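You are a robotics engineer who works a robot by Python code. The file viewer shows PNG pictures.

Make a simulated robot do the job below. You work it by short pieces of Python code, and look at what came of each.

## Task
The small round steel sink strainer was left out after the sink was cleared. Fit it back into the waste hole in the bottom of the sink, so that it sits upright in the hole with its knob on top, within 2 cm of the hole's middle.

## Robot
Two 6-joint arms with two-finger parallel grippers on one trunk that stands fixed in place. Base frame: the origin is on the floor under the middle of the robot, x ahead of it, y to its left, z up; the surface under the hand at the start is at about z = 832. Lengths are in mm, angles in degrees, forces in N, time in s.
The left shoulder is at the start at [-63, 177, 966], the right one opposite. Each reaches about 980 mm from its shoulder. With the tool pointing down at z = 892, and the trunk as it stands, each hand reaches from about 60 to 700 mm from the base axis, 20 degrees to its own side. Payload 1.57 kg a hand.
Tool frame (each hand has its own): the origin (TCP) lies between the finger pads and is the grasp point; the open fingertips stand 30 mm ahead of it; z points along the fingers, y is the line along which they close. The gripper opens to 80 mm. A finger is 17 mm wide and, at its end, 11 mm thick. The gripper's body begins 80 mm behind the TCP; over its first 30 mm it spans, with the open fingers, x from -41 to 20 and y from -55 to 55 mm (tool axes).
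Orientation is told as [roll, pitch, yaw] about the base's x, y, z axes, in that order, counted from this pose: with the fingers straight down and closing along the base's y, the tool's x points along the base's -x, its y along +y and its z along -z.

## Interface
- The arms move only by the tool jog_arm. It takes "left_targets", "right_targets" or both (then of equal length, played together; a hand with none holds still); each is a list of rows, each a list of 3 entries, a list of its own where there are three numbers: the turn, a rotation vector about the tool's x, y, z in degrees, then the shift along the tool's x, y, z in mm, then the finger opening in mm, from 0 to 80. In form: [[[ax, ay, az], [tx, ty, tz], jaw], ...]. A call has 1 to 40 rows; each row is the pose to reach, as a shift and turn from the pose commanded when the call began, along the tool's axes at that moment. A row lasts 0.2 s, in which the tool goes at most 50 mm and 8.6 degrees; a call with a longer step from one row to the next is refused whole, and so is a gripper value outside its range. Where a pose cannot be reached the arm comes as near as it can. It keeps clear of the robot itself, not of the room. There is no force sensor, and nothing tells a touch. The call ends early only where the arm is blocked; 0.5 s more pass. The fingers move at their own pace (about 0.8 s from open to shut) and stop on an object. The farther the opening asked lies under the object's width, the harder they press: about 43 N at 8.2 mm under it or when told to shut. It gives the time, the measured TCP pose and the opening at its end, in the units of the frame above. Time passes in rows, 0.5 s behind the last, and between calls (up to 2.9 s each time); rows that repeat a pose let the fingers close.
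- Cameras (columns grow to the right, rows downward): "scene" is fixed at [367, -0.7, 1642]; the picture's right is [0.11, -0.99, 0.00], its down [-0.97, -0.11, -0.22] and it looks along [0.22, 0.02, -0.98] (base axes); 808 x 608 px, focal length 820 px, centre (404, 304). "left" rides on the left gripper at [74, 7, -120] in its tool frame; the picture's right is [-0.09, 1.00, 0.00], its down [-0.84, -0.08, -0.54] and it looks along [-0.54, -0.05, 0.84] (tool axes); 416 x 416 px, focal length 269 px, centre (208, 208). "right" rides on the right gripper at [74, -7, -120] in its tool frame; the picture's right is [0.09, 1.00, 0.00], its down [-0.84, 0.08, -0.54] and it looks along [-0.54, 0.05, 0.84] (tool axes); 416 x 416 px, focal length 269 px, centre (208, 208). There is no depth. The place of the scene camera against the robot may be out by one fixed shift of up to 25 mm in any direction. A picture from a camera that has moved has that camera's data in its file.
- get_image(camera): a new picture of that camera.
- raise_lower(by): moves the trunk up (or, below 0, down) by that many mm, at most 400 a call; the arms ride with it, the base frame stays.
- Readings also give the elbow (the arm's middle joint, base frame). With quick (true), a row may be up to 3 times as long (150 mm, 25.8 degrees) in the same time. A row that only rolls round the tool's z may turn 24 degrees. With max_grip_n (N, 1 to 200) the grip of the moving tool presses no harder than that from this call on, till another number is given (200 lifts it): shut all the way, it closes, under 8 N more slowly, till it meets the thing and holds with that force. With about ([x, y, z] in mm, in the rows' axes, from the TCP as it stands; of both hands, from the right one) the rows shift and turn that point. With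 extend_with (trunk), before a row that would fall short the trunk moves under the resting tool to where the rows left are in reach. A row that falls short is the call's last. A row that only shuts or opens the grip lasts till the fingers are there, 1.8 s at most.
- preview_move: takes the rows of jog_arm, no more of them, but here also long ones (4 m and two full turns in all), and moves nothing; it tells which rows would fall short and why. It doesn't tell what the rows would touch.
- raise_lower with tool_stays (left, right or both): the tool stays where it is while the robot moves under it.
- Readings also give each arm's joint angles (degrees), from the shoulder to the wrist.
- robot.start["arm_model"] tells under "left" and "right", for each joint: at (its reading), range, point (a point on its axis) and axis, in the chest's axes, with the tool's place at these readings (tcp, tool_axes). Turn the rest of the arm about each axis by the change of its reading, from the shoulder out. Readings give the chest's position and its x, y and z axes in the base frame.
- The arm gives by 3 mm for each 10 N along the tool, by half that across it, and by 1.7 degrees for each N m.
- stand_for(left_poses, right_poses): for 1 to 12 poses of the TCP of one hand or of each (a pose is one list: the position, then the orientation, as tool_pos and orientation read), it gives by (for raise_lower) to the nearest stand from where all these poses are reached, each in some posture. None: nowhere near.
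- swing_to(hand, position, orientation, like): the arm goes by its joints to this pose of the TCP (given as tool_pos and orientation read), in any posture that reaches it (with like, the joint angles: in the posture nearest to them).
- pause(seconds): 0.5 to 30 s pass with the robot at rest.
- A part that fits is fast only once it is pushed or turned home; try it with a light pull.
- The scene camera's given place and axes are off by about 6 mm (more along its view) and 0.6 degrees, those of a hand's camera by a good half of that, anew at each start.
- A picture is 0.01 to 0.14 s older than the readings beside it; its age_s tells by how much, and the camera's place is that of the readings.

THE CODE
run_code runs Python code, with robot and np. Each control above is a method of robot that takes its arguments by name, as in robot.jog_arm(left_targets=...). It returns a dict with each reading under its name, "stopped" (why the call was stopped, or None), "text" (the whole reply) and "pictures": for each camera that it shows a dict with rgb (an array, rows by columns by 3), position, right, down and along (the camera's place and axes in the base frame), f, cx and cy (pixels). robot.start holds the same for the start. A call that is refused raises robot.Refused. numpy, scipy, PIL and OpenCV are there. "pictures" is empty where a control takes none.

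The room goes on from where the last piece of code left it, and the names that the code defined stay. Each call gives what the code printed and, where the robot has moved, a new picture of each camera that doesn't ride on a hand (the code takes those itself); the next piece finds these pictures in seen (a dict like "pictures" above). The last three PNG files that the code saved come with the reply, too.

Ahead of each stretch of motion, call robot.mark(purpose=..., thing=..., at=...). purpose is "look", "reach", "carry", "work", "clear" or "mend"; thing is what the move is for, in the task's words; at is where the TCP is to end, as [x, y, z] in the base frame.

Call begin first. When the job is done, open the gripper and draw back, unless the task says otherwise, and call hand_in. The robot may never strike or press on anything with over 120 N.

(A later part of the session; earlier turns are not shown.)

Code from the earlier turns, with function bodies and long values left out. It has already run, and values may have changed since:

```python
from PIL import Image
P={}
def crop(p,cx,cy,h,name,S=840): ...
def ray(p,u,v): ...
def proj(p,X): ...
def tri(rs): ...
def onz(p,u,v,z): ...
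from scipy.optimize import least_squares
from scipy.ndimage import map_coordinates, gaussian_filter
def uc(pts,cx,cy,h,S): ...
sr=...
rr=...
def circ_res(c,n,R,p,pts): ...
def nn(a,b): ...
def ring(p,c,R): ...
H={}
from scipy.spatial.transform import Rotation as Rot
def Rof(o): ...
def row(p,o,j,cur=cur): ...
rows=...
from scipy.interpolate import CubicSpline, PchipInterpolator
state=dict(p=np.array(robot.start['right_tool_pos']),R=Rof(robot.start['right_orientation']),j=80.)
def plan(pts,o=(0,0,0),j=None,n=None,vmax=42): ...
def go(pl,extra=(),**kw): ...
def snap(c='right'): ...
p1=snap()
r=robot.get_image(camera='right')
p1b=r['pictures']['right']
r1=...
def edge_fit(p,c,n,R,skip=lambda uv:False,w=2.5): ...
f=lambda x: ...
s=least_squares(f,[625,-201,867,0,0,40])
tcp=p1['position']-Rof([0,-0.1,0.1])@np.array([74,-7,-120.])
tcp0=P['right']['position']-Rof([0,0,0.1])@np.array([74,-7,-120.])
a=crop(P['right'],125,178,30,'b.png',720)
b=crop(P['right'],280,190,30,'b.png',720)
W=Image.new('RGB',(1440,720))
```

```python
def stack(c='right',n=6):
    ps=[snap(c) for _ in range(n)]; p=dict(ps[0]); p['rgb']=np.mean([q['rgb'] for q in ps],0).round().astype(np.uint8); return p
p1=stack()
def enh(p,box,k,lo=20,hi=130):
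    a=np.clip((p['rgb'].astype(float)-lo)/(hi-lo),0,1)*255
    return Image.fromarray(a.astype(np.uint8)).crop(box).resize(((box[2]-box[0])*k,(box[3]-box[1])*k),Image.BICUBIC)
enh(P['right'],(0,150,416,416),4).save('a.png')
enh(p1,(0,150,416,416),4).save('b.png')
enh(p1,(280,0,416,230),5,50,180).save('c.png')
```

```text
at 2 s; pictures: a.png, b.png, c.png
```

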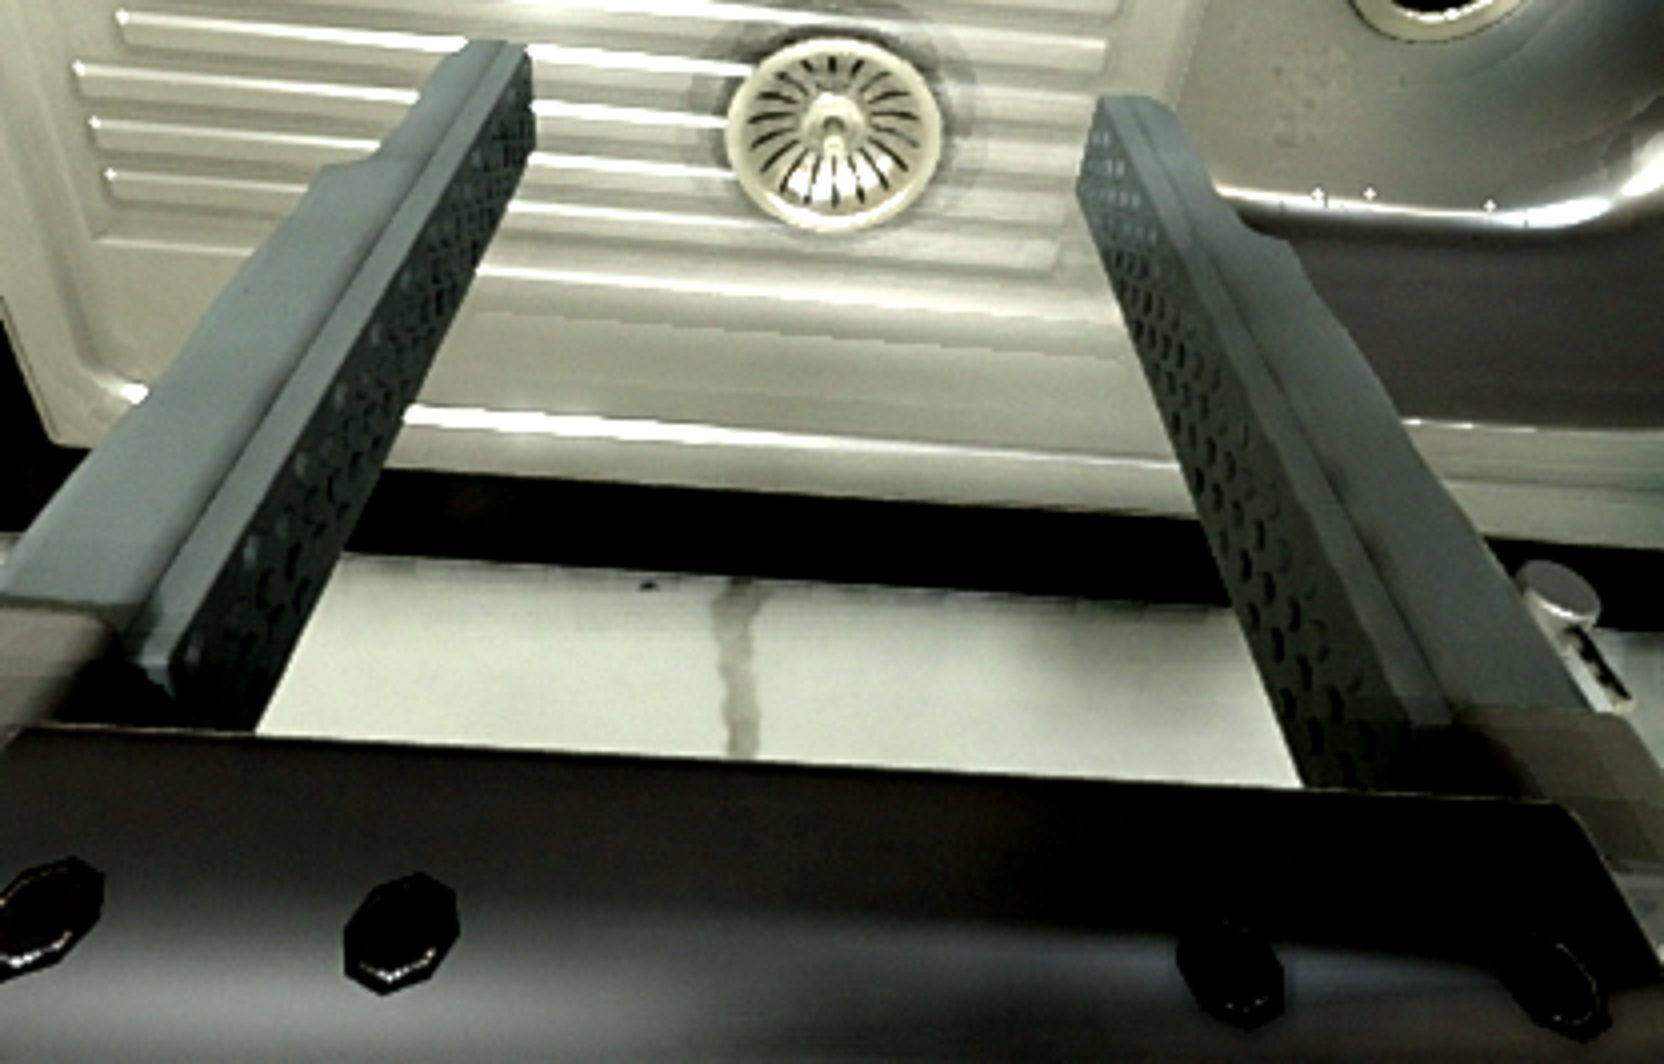

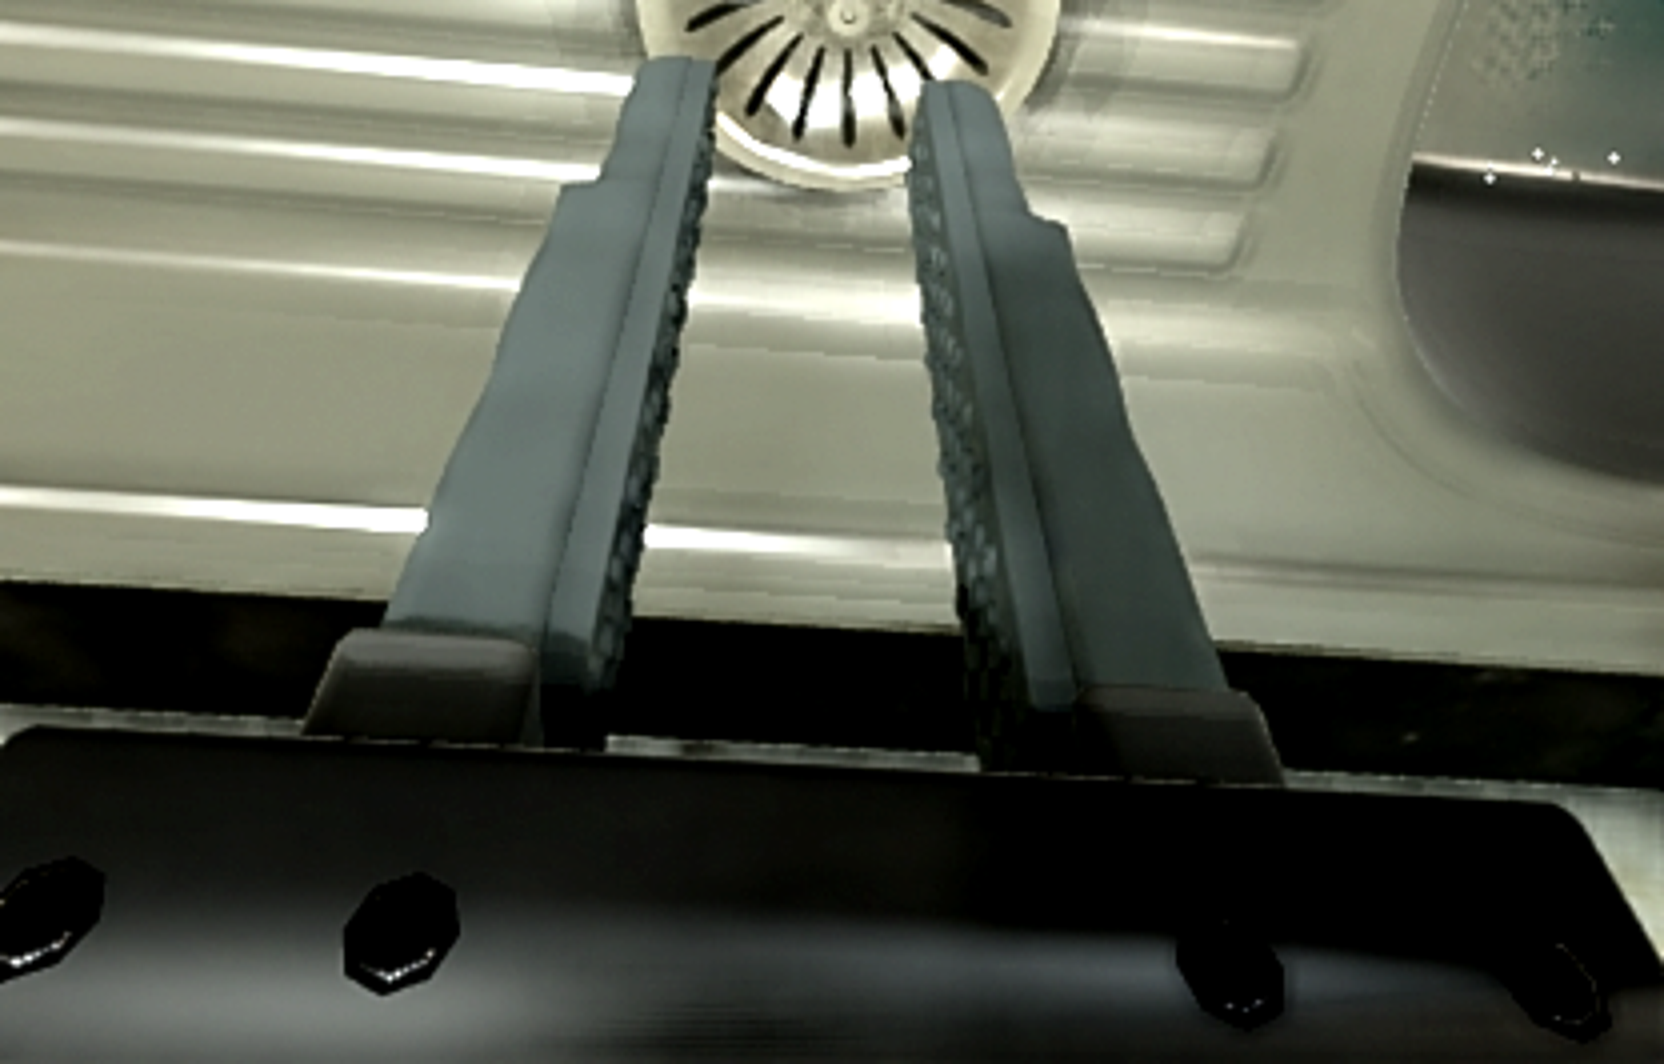

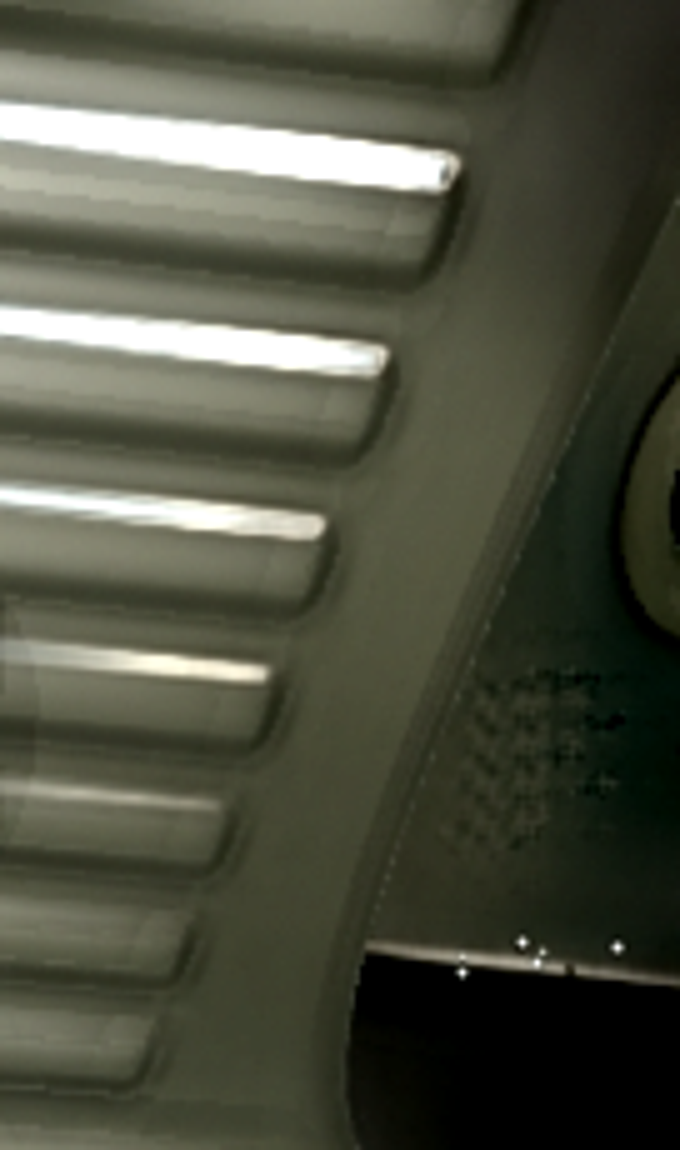

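```python
p0=P['right']
ribs0=[(240+(a-410)/6,60+b/6) for a,b in [(755,100),(725,215),(698,325),(672,425),(648,519),(628,603)]]
ribs1={3:(280+452/5,172/5),4:(280+383/5,358/5),5:(280+322/5,525/5)}
ribsS=[(500+a/4,160+b/4) for a,b in [(86,930),(93,835),(101,742),(110,651),(119,559),(128,470),(134,381),(140,293),(146,207),(152,122)]]
for k in ribs1: print(k,tri([ray(p0,*ribs0[k]),ray(p1,*ribs1[k])]),tri([ray(P['scene'],*ribsS[k]),ray(p1,*ribs1[k])]))
Rt0=Rof([0,0,.1]);Rt1=Rof([0,-.1,.1]);RtL=Rof([0,.1,-.1])
tcpL=P['left']['position']-RtL@np.array([74,7,-120.])
def adj(p,Rt,dt,dr):
    q=dict(p);M=Rt@Rot.from_rotvec(dr,degrees=True).as_matrix()@Rt.T
    q['position']=p['position']+Rt@dt
    for k in('right','down','along'):q[k]=M@p[k]
    return q
kS=uc([(429,403)],637,245,60,840)[0];k0=uc([(425,447)],208,184,35,840)[0];k1=uc([(518,484)],208,155,70,980)[0]
def unpack(x):
    S=adj(P['scene'],np.eye(3),x[0:3],x[3:6]);a=adj(p0,Rt0,x[6:9],x[9:12]);b=adj(p1,Rt1,x[6:9],x[9:12]);L=adj(P['left'],RtL,x[12:15],x[15:18])
    a['position']=a['position']+x[40:43]
    return S,a,b,L
def res(x,tipsig=1.5):
    S,a,b,L=unpack(x);o=[]
    o+=list(x[0:3]/14)+list(x[3:6]/.5)+list(x[6:9]/5)+list(x[9:12]/.35)+list(x[12:15]/5)+list(x[15:18]/.35)+list(x[40:43]/.7)
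    c=x[18:21];n=nn(*x[21:23]);R=x[23]
    o+=list(circ_res(c,n,R,S,sr)/.8)+list(circ_res(c,n,R,a,rr)/1.)+list(circ_res(c,n,R,b,r1)/.5)
    K=x[24:27]
    for p,uv in((S,kS),(a,k0),(b,k1)):o+=list((proj(p,K)-uv)/.4)
    h=x[27:30]
    for p,c_ in((S,'scene'),(L,'left'),(a,'right')):o+=list(np.clip(circ_res(h,nn(0,0),x[30],p,H[c_]),-3,3)/2)
    rb=lambda k:x[31:34]+k*np.array([x[34],x[35],0])
    for k in range(10):o+=list((proj(S,rb(k))-ribsS[k])/2)
    for k in range(6):o+=list((proj(a,rb(k))-ribs0[k])/1)
    for k in ribs1:o+=list((proj(b,rb(k))-ribs1[k])/1.5)
    tx,g,tz=x[36:39]
    o+=[(tx-8)/1,(g-.5)/1,(tz-29)/tipsig,x[39]]
    for p,t,Rt,op,uvs in((a,tcp0+x[40:43],Rt0,80,[(525/4,150+44/4),(1101/4,150+97/4)]),(b,tcp,Rt1,28.2,[(715/4,150+61/4),(926/4,150+82/4)]),(L,tcpL,RtL,80,[(136,170.5),(275,158)])):
        for sy,uv in zip((-1,1),uvs):o+=list((proj(p,t+Rt@np.array([tx,sy*(op/2+g),tz]))-uv)/.7)
    return np.array(o)
x0=np.zeros(43);x0[18:24]=[628,-199,860,0,0,41];x0[24:27]=[627,-199,868];x0[27:31]=[590,140,637,60];x0[31:36]=[472,-103,840,21,0];x0[36:39]=[8,.5,29]
np.set_printoptions(suppress=True,precision=2,linewidth=160)
for ts in(1.5,10):
    s=least_squares(res,x0,args=(ts,));x=s.x;sd=np.sqrt(np.diag(np.linalg.inv(s.jac.T@s.jac)))
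    print('cost',s.cost,len(s.fun));print('scene',x[:6],'right',x[6:12],'left',x[12:18]);print('rim',x[18:24],sd[18:24]);print('knob',x[24:27],sd[24:27]);print('hole',x[27:31],sd[27:31]);print('rib',x[31:36],'tip',x[36:39],x[40:43])
    if ts==1.5:xb=x.copy()
```

```text
3 (array([ 542.29322569, -101.20379628,  847.21347417]), [np.float64(1.0699796190320592), np.float64(1.0699796190320114)]) (array([ 541.76635078, -102.86580373,  851.33509962]), [np.float64(1.3517412210440831), np.float64(1.3517412210440627)])
4 (array([ 564.46693739, -102.14964902,  848.73265681]), [np.float64(0.8098959732665115), np.float64(0.809895973266564)]) (array([ 564.17244437, -103.45871132,  852.42778315]), [np.float64(0.5558601675596302), np.float64(0.5558601675597897)])
5 (array([ 587.25214594, -101.10868759,  845.93330036]), [np.float64(0.9035605553924857), np.float64(0.9035605553925549)]) (array([ 586.50547538, -103.94479022,  853.09666792]), [np.float64(0.1587274739012624), np.float64(0.15872747390134123)])
cost 28.590878873737633 273
scene [ -0.44   3.17 -13.72   0.42  -0.26  -0.01] right [-2.41  1.78  6.77 -0.31  0.12 -0.43] left [-2.3   0.86  0.55  0.    0.28  0.16]
rim [ 631.15 -193.5   852.76    0.     -0.06   41.02] [1.41 0.36 2.74 0.01 0.02 0.35]
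knob [ 631.   -193.55  857.06] [1.55 0.39 3.17]
hole [588.15 141.03 642.52  58.95] [1.95 1.81 4.36 0.36]
rib [474.19 -94.8  835.55  23.16  -0.02] tip [ 8.19  1.11 28.19] [-0.08  0.75 -0.07]
cost 27.631797320955595 273
scene [ -0.18   3.07 -10.44   0.43  -0.27  -0.01] right [-2.8   1.81  3.17 -0.31  0.11 -0.43] left [-2.63  0.84 -3.11  0.01  0.26  0.16]
rim [ 631.54 -193.47  856.45    0.     -0.06   41.  ] [1.43 0.36 3.82 0.01 0.02 0.35]
knob [ 631.39 -193.51  860.74] [1.57 0.4  4.14]
hole [588.59 140.92 646.4   58.93] [1.97 1.81 5.19 0.37]
rib [474.63 -94.79 839.24  23.16  -0.02] tip [ 8.22  0.9  23.58] [-0.1   0.75 -0.09]
at 2 s; pictures: none, as the robot has not moved
```

```python
robot.mark(purpose='reach',thing='sink strainer',at=[631,-194,878])
r=go(plan([(630.5,-194.3,905),(631,-193.7,879)],j=22,n=6))
p2=stack();print({k:v for k,v in p2.items() if k!='rgb'})
crop(p2,208,185,80,'a.png',960)
crop(snap('scene'),640,240,60,'s1.png')
```

```text
None {'time_s': 4.1, 'right_tool_pos': [631.6, -194.9, 878.3], 'right_orientation': [0.0, -0.1, 0.0], 'right_opening': 22.1, 'right_joint angles': [1.6, 45.8, 0.0, 89.5, 0.3, 80.6, -1.6], 'right_elbow': [216.6, -181.6, 1163.8], 'chest position': [-92.2, -0.2, 970.7]}
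{'position': array([ 556.6, -202. ,  999.1]), 'right': array([-0.09,  1.  , -0.  ]), 'down': array([0.84, 0.08, 0.54]), 'along': array([ 0.54,  0.05, -0.84]), 'f': 269.3, 'cx': 208.0, 'cy': 208.0, 'age_s': 0.064}
at 4 s; pictures: scene, a.png, s1.png
```

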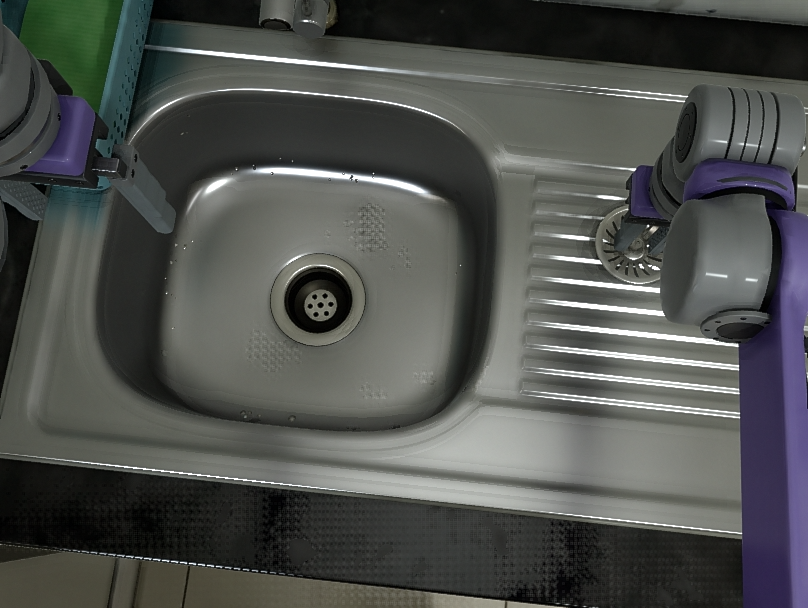

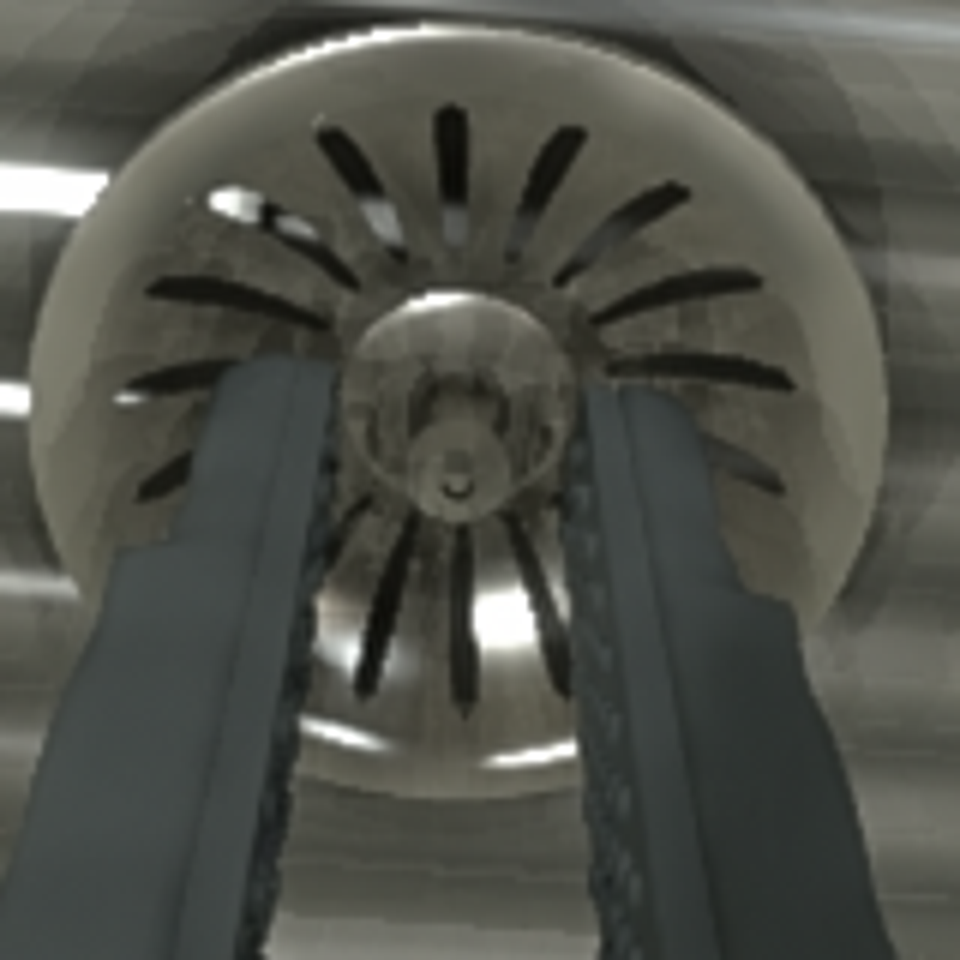

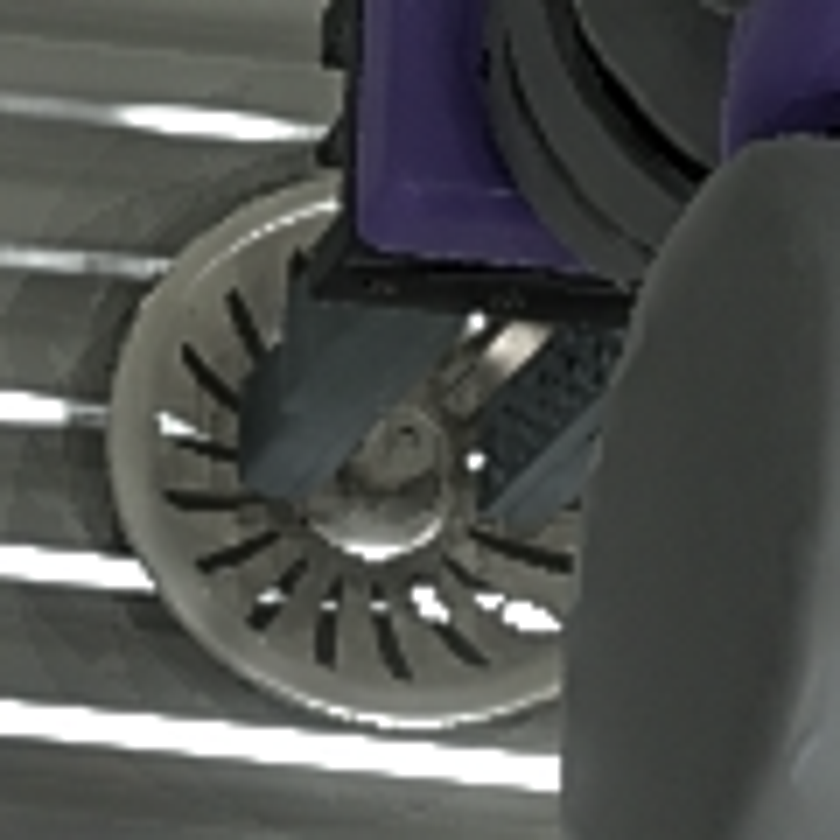

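```python
r2=uc([(29,400),(45,300),(95,200),(170,120),(280,55),(450,23),(600,52),(720,125),(810,215),(868,320),(888,420),(872,530),(835,610),(560,786),(460,800),(330,780),(80,595),(42,510)],208,185,80,960)
k2=uc([(458,472)],208,185,80,960)[0]
def toolof(p,side=-7):
    # tool axes from the camera's axes, by the mount seen at the start
    C=lambda q:np.stack([q['right'],q['down'],q['along']],1)
    Rt=C(p)@np.linalg.inv(C(p0))@Rt0
    Rt=Rot.from_matrix(Rt).as_matrix()
    return p['position']-Rt@np.array([74,side,-120.]),Rt
tcp2,Rt2=toolof(p2);print(tcp2)
def res2(x):
    o=list(res(x[:43]));q=adj(p2,Rt2,x[6:9],x[9:12]);q['position']=q['position']+x[43:46];o+=list(x[43:46]/.4)
    o+=list(circ_res(x[18:21],nn(*x[21:23]),x[23],q,r2)/.4)+list((proj(q,x[24:27])-k2)/.4)
    return np.array(o)
s=least_squares(res2,np.r_[xb,0,0,0]);x=s.x;xb2=x.copy()
print('cost',s.cost);print('right',x[6:12],x[43:46]);print('rim',x[18:24]);print('knob',x[24:27],'rel',x[24:27]-tcp2);print('hole',x[27:31]);print('rib',x[31:36],'tip',x[36:39])
q=adj(p2,Rt2,x[6:9],x[9:12]);q['position']=q['position']+x[43:46]
for dz in (0,5,10,15,20):print(dz,(proj(q,x[24:27]-[0,0,dz])-[128,105])*6)
```

```text
[ 630.76 -194.54  879.23]
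cost 46.77849384195386
right [-2.28  2.25  6.72 -0.11  0.08 -0.46] [-0.06  0.81 -0.01]
rim [ 630.81 -193.84  854.2     0.     -0.04   40.81]
knob [ 630.98 -193.69  855.85] rel [  0.22   0.86 -23.38]
hole [588.51 140.57 640.36  59.06]
rib [474.23 -95.4  835.65  23.14  -0.  ] tip [ 8.18  1.11 28.2 ]
0 [455.47 477.29]
5 [456.02 453.29]
10 [456.54 430.52]
15 [457.04 408.91]
20 [457.51 388.36]
at 4 s; pictures: none, as the robot has not moved
```

```python
robot.mark(purpose='reach',thing='sink strainer',at=[631,-194,874])
pl=plan([(631.1,-193.3,874)],j=18,n=2)
last=pl[0][-1]
r=go(pl,extra=[[last[0],last[1],0.]],max_grip_n=28);state['j']=0.
p3=stack();print({k:v for k,v in p3.items() if k!='rgb'})
crop(p3,208,185,80,'a.png',960)
```

```text
None {'time_s': 5.3, 'right_tool_pos': [630.4, -195.3, 872.8], 'right_orientation': [0.0, -0.1, 0.0], 'right_opening': 8.4, 'right_joint angles': [1.6, 46.0, 0.0, 90.2, 0.3, 80.6, -1.6], 'right_elbow': [218.9, -185.9, 1161.8], 'chest position': [-92.2, -0.2, 970.7]}
{'position': array([ 555.8, -201.5,  993.1]), 'right': array([-0.09,  1.  ,  0.  ]), 'down': array([0.84, 0.08, 0.54]), 'along': array([ 0.54,  0.05, -0.84]), 'f': 269.3, 'cx': 208.0, 'cy': 208.0, 'age_s': 0.064}
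at 5 s; pictures: scene, a.png
```

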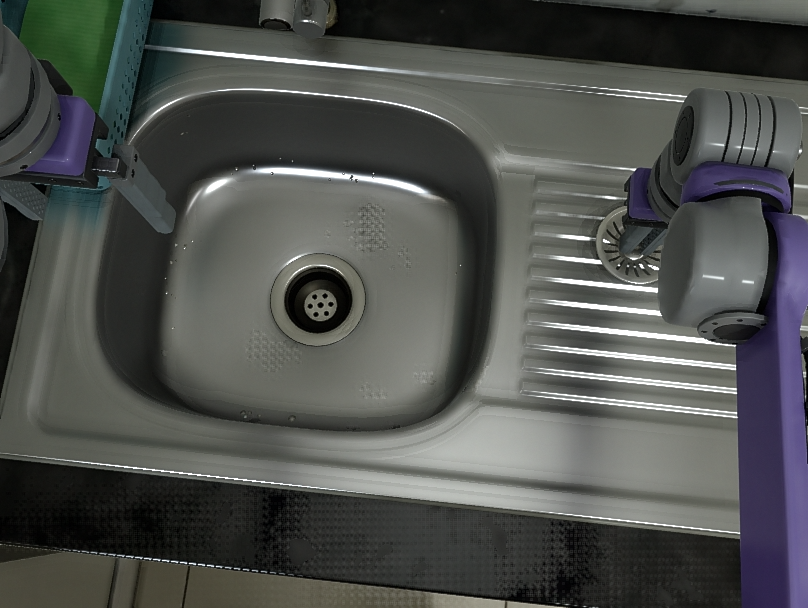

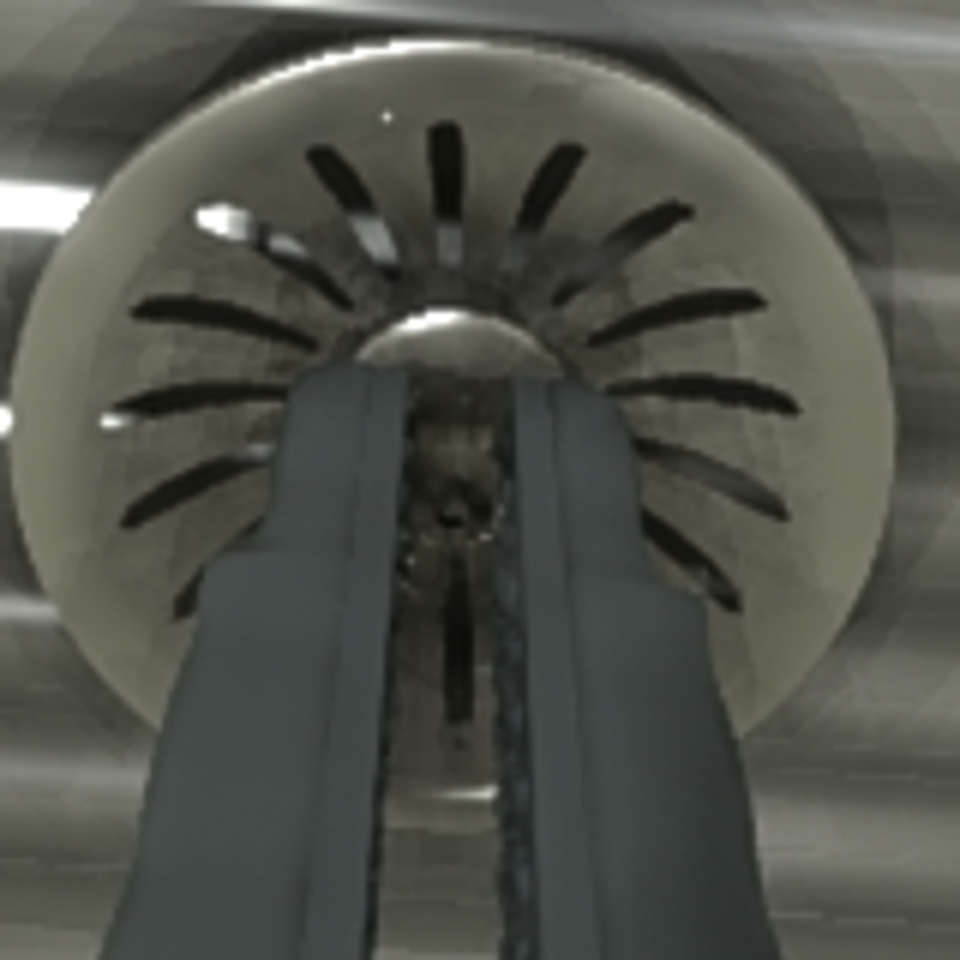

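```python
pl=plan([(630.5,-191,903),(623,-140,932),(606,-20,922),(596,62,855),(590,122,780),(588.5,141,735)],n=19)
print(np.linalg.norm(np.diff(pl[1],axis=0),axis=1).max())
pv=robot.preview_move(right_targets=pl[0])['text'];print(pv)
if pv.startswith('every'):
    robot.mark(purpose='carry',thing='sink strainer',at=[588.5,141,735])
    r=go(pl)
    p4=stack();print({k:v for k,v in p4.items() if k!='rgb'})
    Image.fromarray(p4['rgb']).resize((832,832),Image.LANCZOS).save('r1.png')
    crop(p4,208,150,105,'a.png',1050)
    Image.fromarray(snap('left')['rgb']).resize((832,832),Image.LANCZOS).save('l1.png')
```

```text
36.43978995609435
every row is in reach
None {'time_s': 9.4, 'right_tool_pos': [589.5, 140.0, 734.5], 'right_orientation': [-0.1, -0.1, 0.0], 'right_opening': 0.1, 'right_joint angles': [-26.2, 63.5, 0.0, 100.9, -4.3, 81.6, 26.6], 'right_elbow': [232.1, -41.3, 1075.4], 'chest position': [-92.2, -0.2, 970.7]}
{'position': array([514.1, 133.5, 853.9]), 'right': array([-0.09,  1.  , -0.  ]), 'down': array([0.84, 0.08, 0.54]), 'along': array([ 0.54,  0.05, -0.84]), 'f': 269.3, 'cx': 208.0, 'cy': 208.0, 'age_s': 0.063}
at 9 s; pictures: scene, r1.png, a.png, l1.png
```

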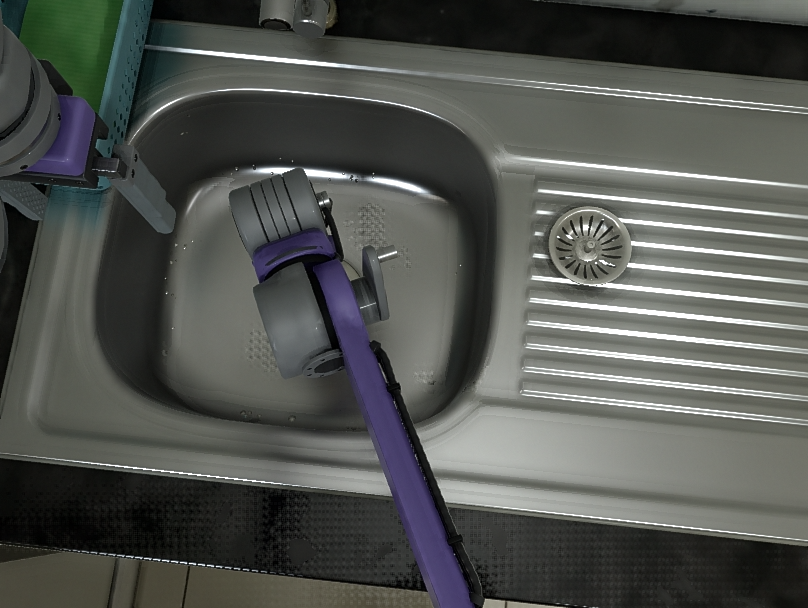

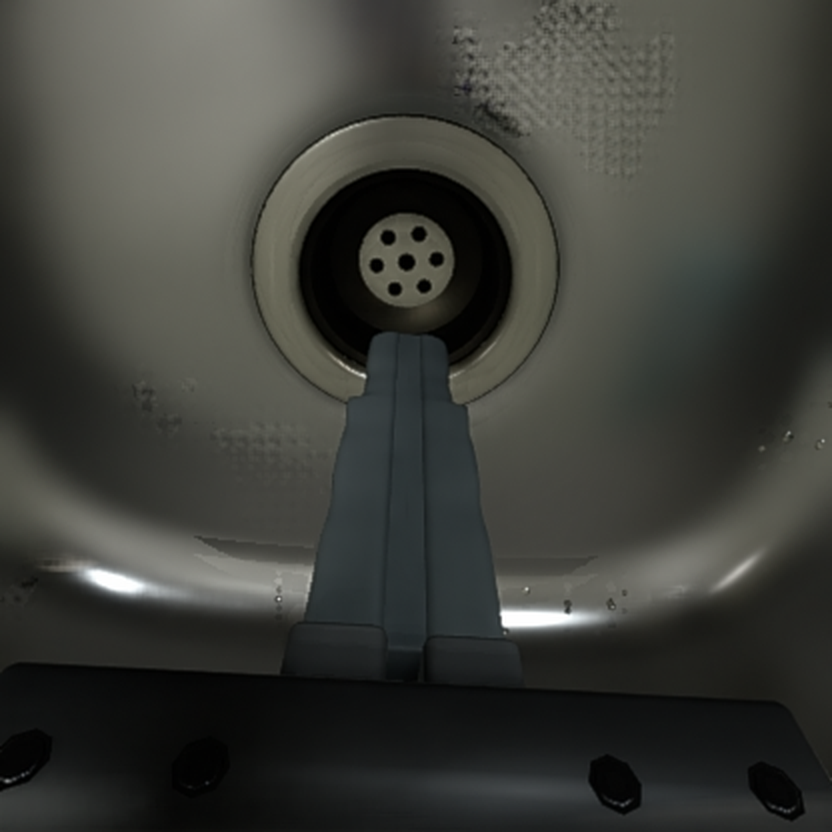

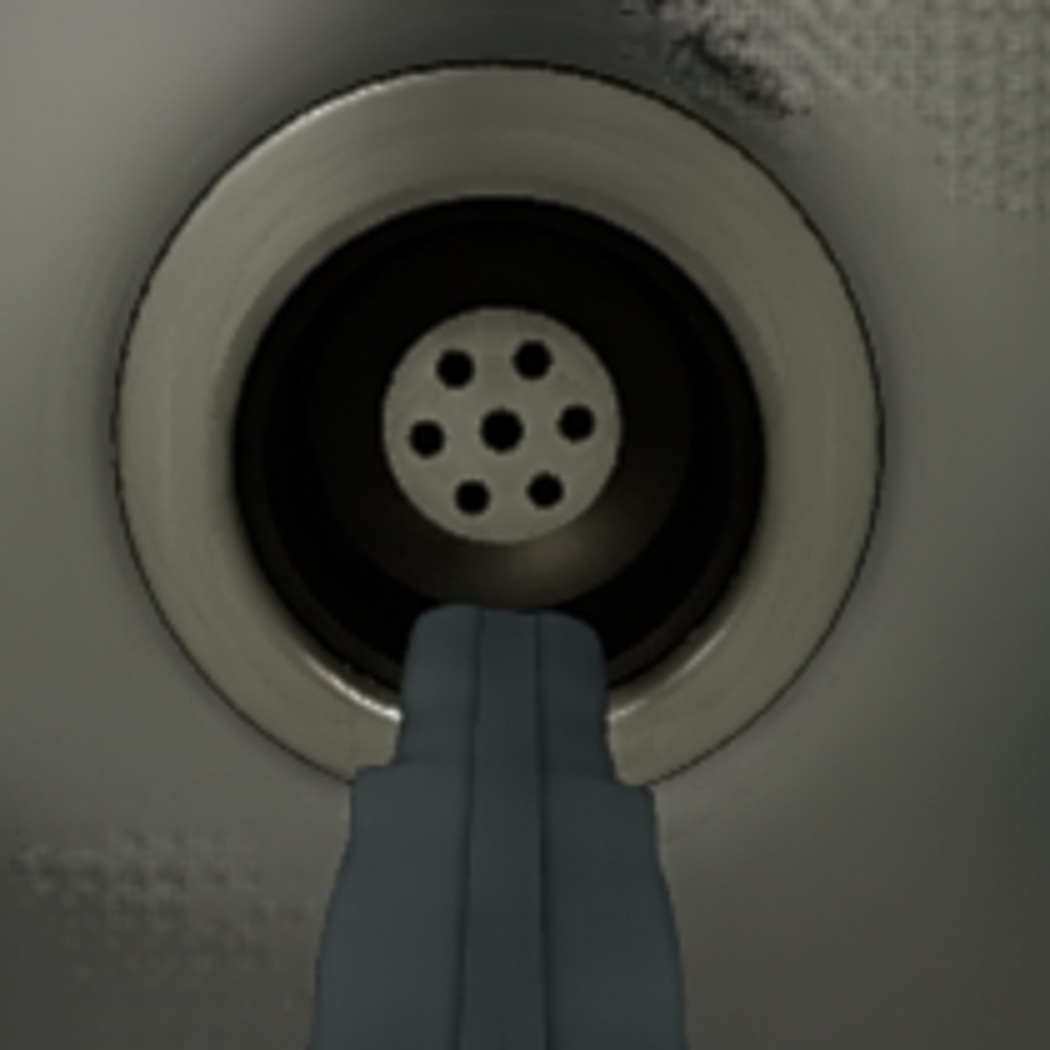

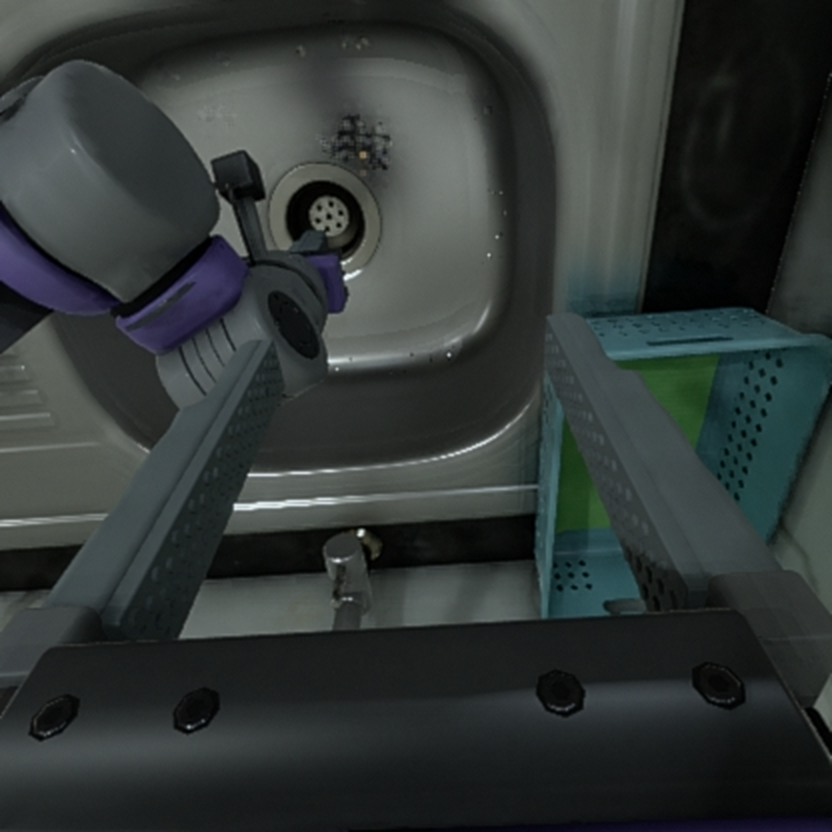

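```python
pS=stack('scene',4)
a=enh(p2,(180,145,230,205),14,25,140);b=enh(p3,(180,145,230,205),14,15,110);c=enh(p1,(192,125,232,173),17,50,170)
W=Image.new('RGB',(2090,840));W.paste(a,(0,0));W.paste(b,(705,0));W.paste(c,(1410,0));W.save('b.png')
crop(pS,590,246,60,'s1.png')
tcp4,Rt4=toolof(p4);q4=adj(p4,Rt4,xb2[6:9],xb2[9:12]);print('tcp4',tcp4)
Hq=ring(q4,onz(q4,202.7,139,640),59)
Hq=np.array([uv for uv in Hq if not(170<uv[0]<237 and uv[1]>160)])
for R in(58.5,59,59.5,60):
    s=least_squares(lambda x:circ_res(x,nn(0,0),R,q4,Hq),[588,140,640],loss='soft_l1');print(R,len(Hq),s.x,np.std(s.fun))
S,a0,b1,L=unpack(xb2)
print('grid',tri([ray(q4,103+502/5,45+430/5),ray(a0,325+240/7.5,93+280/7.5),ray(L,123+310/7.5,70+287/7.5),ray(S,258+313/5,240+325/5)]))
```

```text
tcp4 [588.27 140.57 734.01]
58.5 41 [587.62 138.56 646.  ] 0.9922535095756133
59 41 [588.22 138.58 644.28] 1.0007802355886952
59.5 41 [588.83 138.61 642.56] 1.0093070472075296
60 41 [589.44 138.63 640.84] 1.0178339428170116
grid (array([589.07, 140.12, 607.23]), [np.float64(1.4712473252453164), np.float64(0.7465537789248818), np.float64(0.6877889768871804), np.float64(0.9071397814451153)])
at 9 s; pictures: s1.png
```

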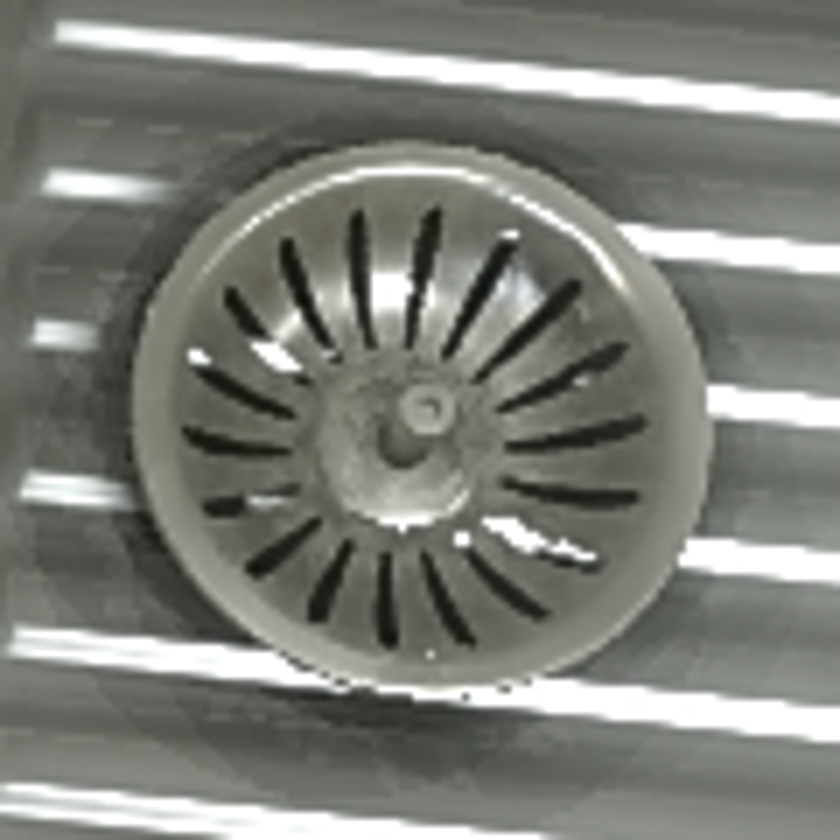

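```python
enh(p2,(178,145,232,205),16,25,140).save('k2.png');enh(p3,(178,145,232,205),16,15,100).save('k3.png');enh(p1,(192,125,232,173),20,50,170).save('k1.png')
```

```text
at 9 s; pictures: k2.png, k3.png, k1.png
```

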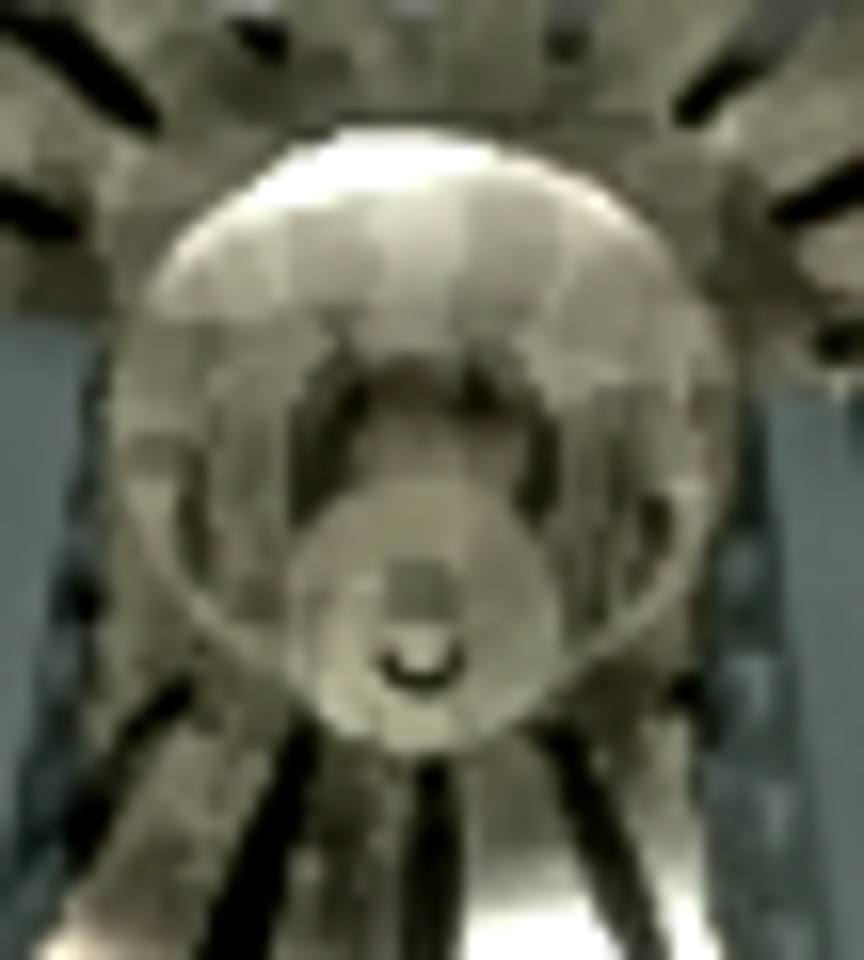

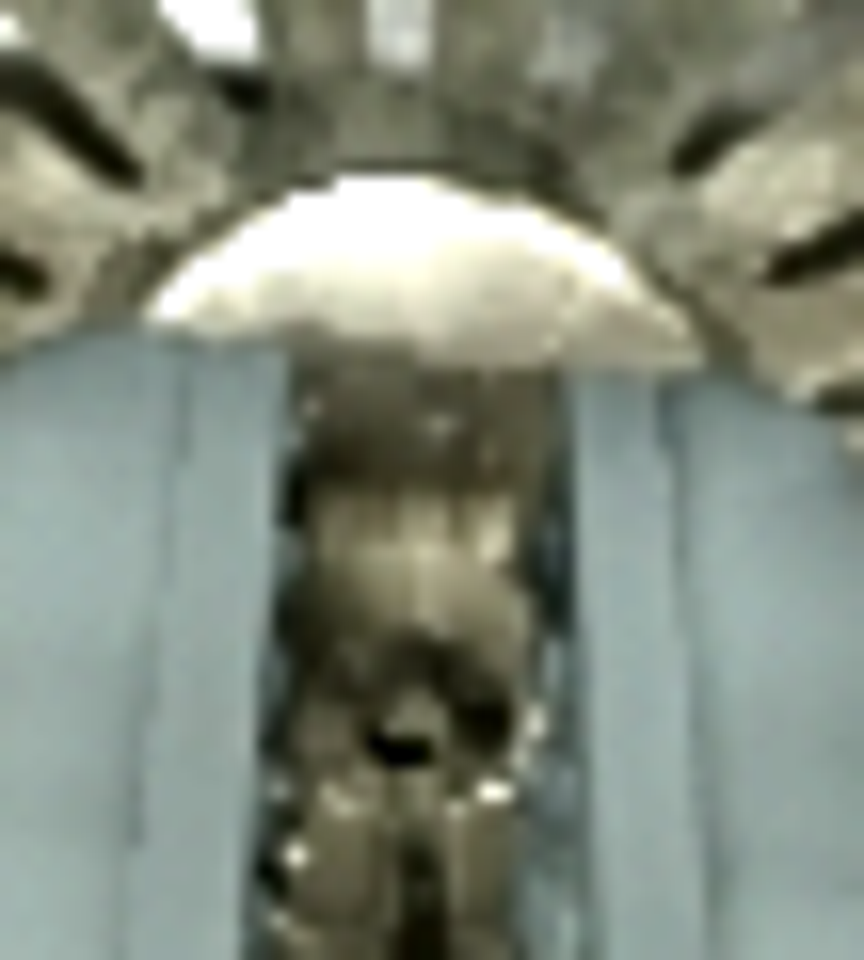

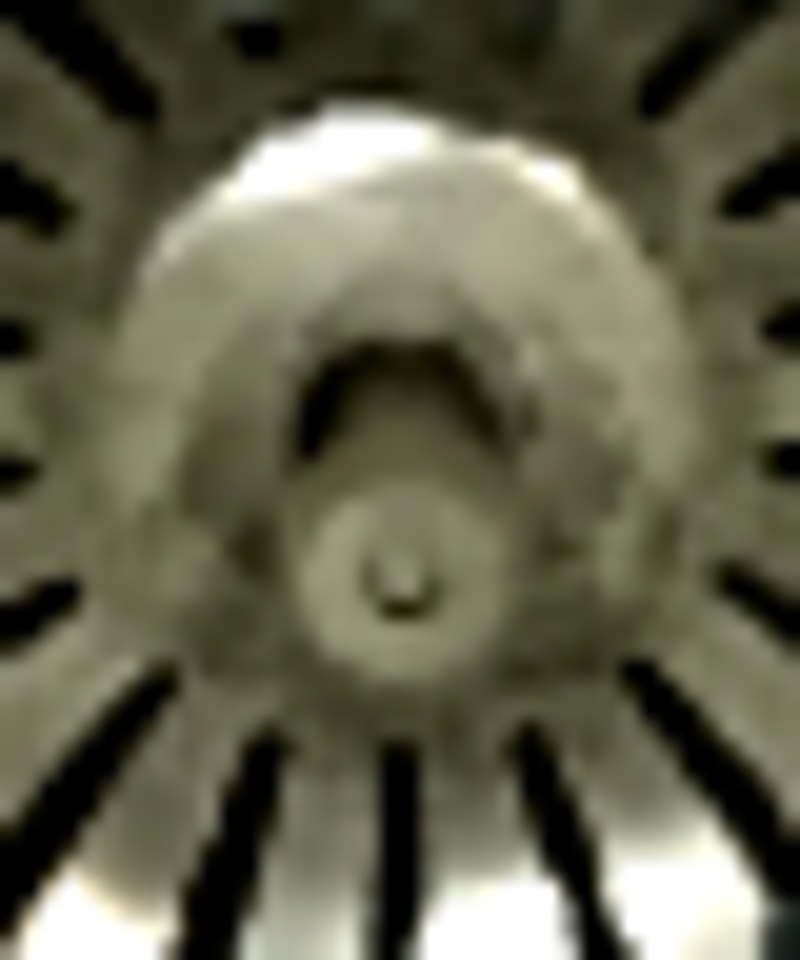

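```python
Sx=dict(S);Sx['rgb']=pS['rgb']
sr2=uc([(132,400),(160,285),(225,200),(320,152),(410,141),(500,157),(600,212),(672,295),(711,430),(692,530),(640,615),(540,678),(430,696),(320,678),(230,620),(160,525)],590,246,60,840)
for p_,pts in((S,sr),(S,sr2)):
    s=least_squares(lambda x:circ_res(np.r_[x[:2],854.2],nn(*x[3:5]),x[2],p_,pts),[625,-150,41,0,0]);print(s.x)
print(onz(S,*kS,856.5),onz(S,*uc([(428,408)],590,246,60,840)[0],856.5))
print(onz(S,*uc([(393,437)],637,245,60,840)[0],842),onz(S,*uc([(398,442)],590,246,60,840)[0],842))
```

```text
[ 630.44 -193.5    40.56   -0.03   -0.02]
[ 624.04 -147.86   40.83    0.     -0.03]
[ 631.42 -194.13  856.5 ] [ 624.59 -148.38  856.5 ]
[ 630.77 -192.98  842.  ] [ 623.92 -147.27  842.  ]
at 9 s; pictures: none, as the robot has not moved
```

```python
pl=plan([(591,120,795),(600,45,875),(615,-75,925),(623.5,-138,920),(624.7,-147.5,897),(624.7,-147.5,872.5)],j=22,n=18)
for i,rw in enumerate(pl[0]): rw[2]=22.
print(pl[1][-7:]);print(np.linalg.norm(np.diff(pl[1],axis=0),axis=1).max())
pv=robot.preview_move(right_targets=pl[0])['text'];print(pv)
if pv.startswith('every'):
    robot.mark(purpose='mend',thing='sink strainer',at=[624.3,-148,871.5])
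    r=go(pl,max_grip_n=200)
    p5=stack();print(toolof(p5)[0])
    crop(p5,208,185,80,'a5.png',960)
    crop(snap('scene'),593,241,60,'s5.png')
```

```text
[[ 615.63  -79.76  924.97]
 [ 619.61 -109.26  923.86]
 [ 623.13 -135.14  920.77]
 [ 624.59 -146.64  903.67]
 [ 624.7  -147.5   886.96]
 [ 624.7  -147.5   876.26]
 [ 624.7  -147.5   872.5 ]]
34.99173453645616
every row is in reach
None {'time_s': 13.4, 'right_tool_pos': [624.1, -149.2, 872.3], 'right_orientation': [-0.1, -0.1, 0.0], 'right_opening': 21.7, 'right_joint angles': [-2.4, 44.6, 0.0, 91.7, -0.6, 80.6, 2.5], 'right_elbow': [213.9, -167.2, 1169.3], 'chest position': [-92.2, -0.2, 970.7]}
[ 623.71 -148.39  872.89]
at 13 s; pictures: scene, a5.png, s5.png
```

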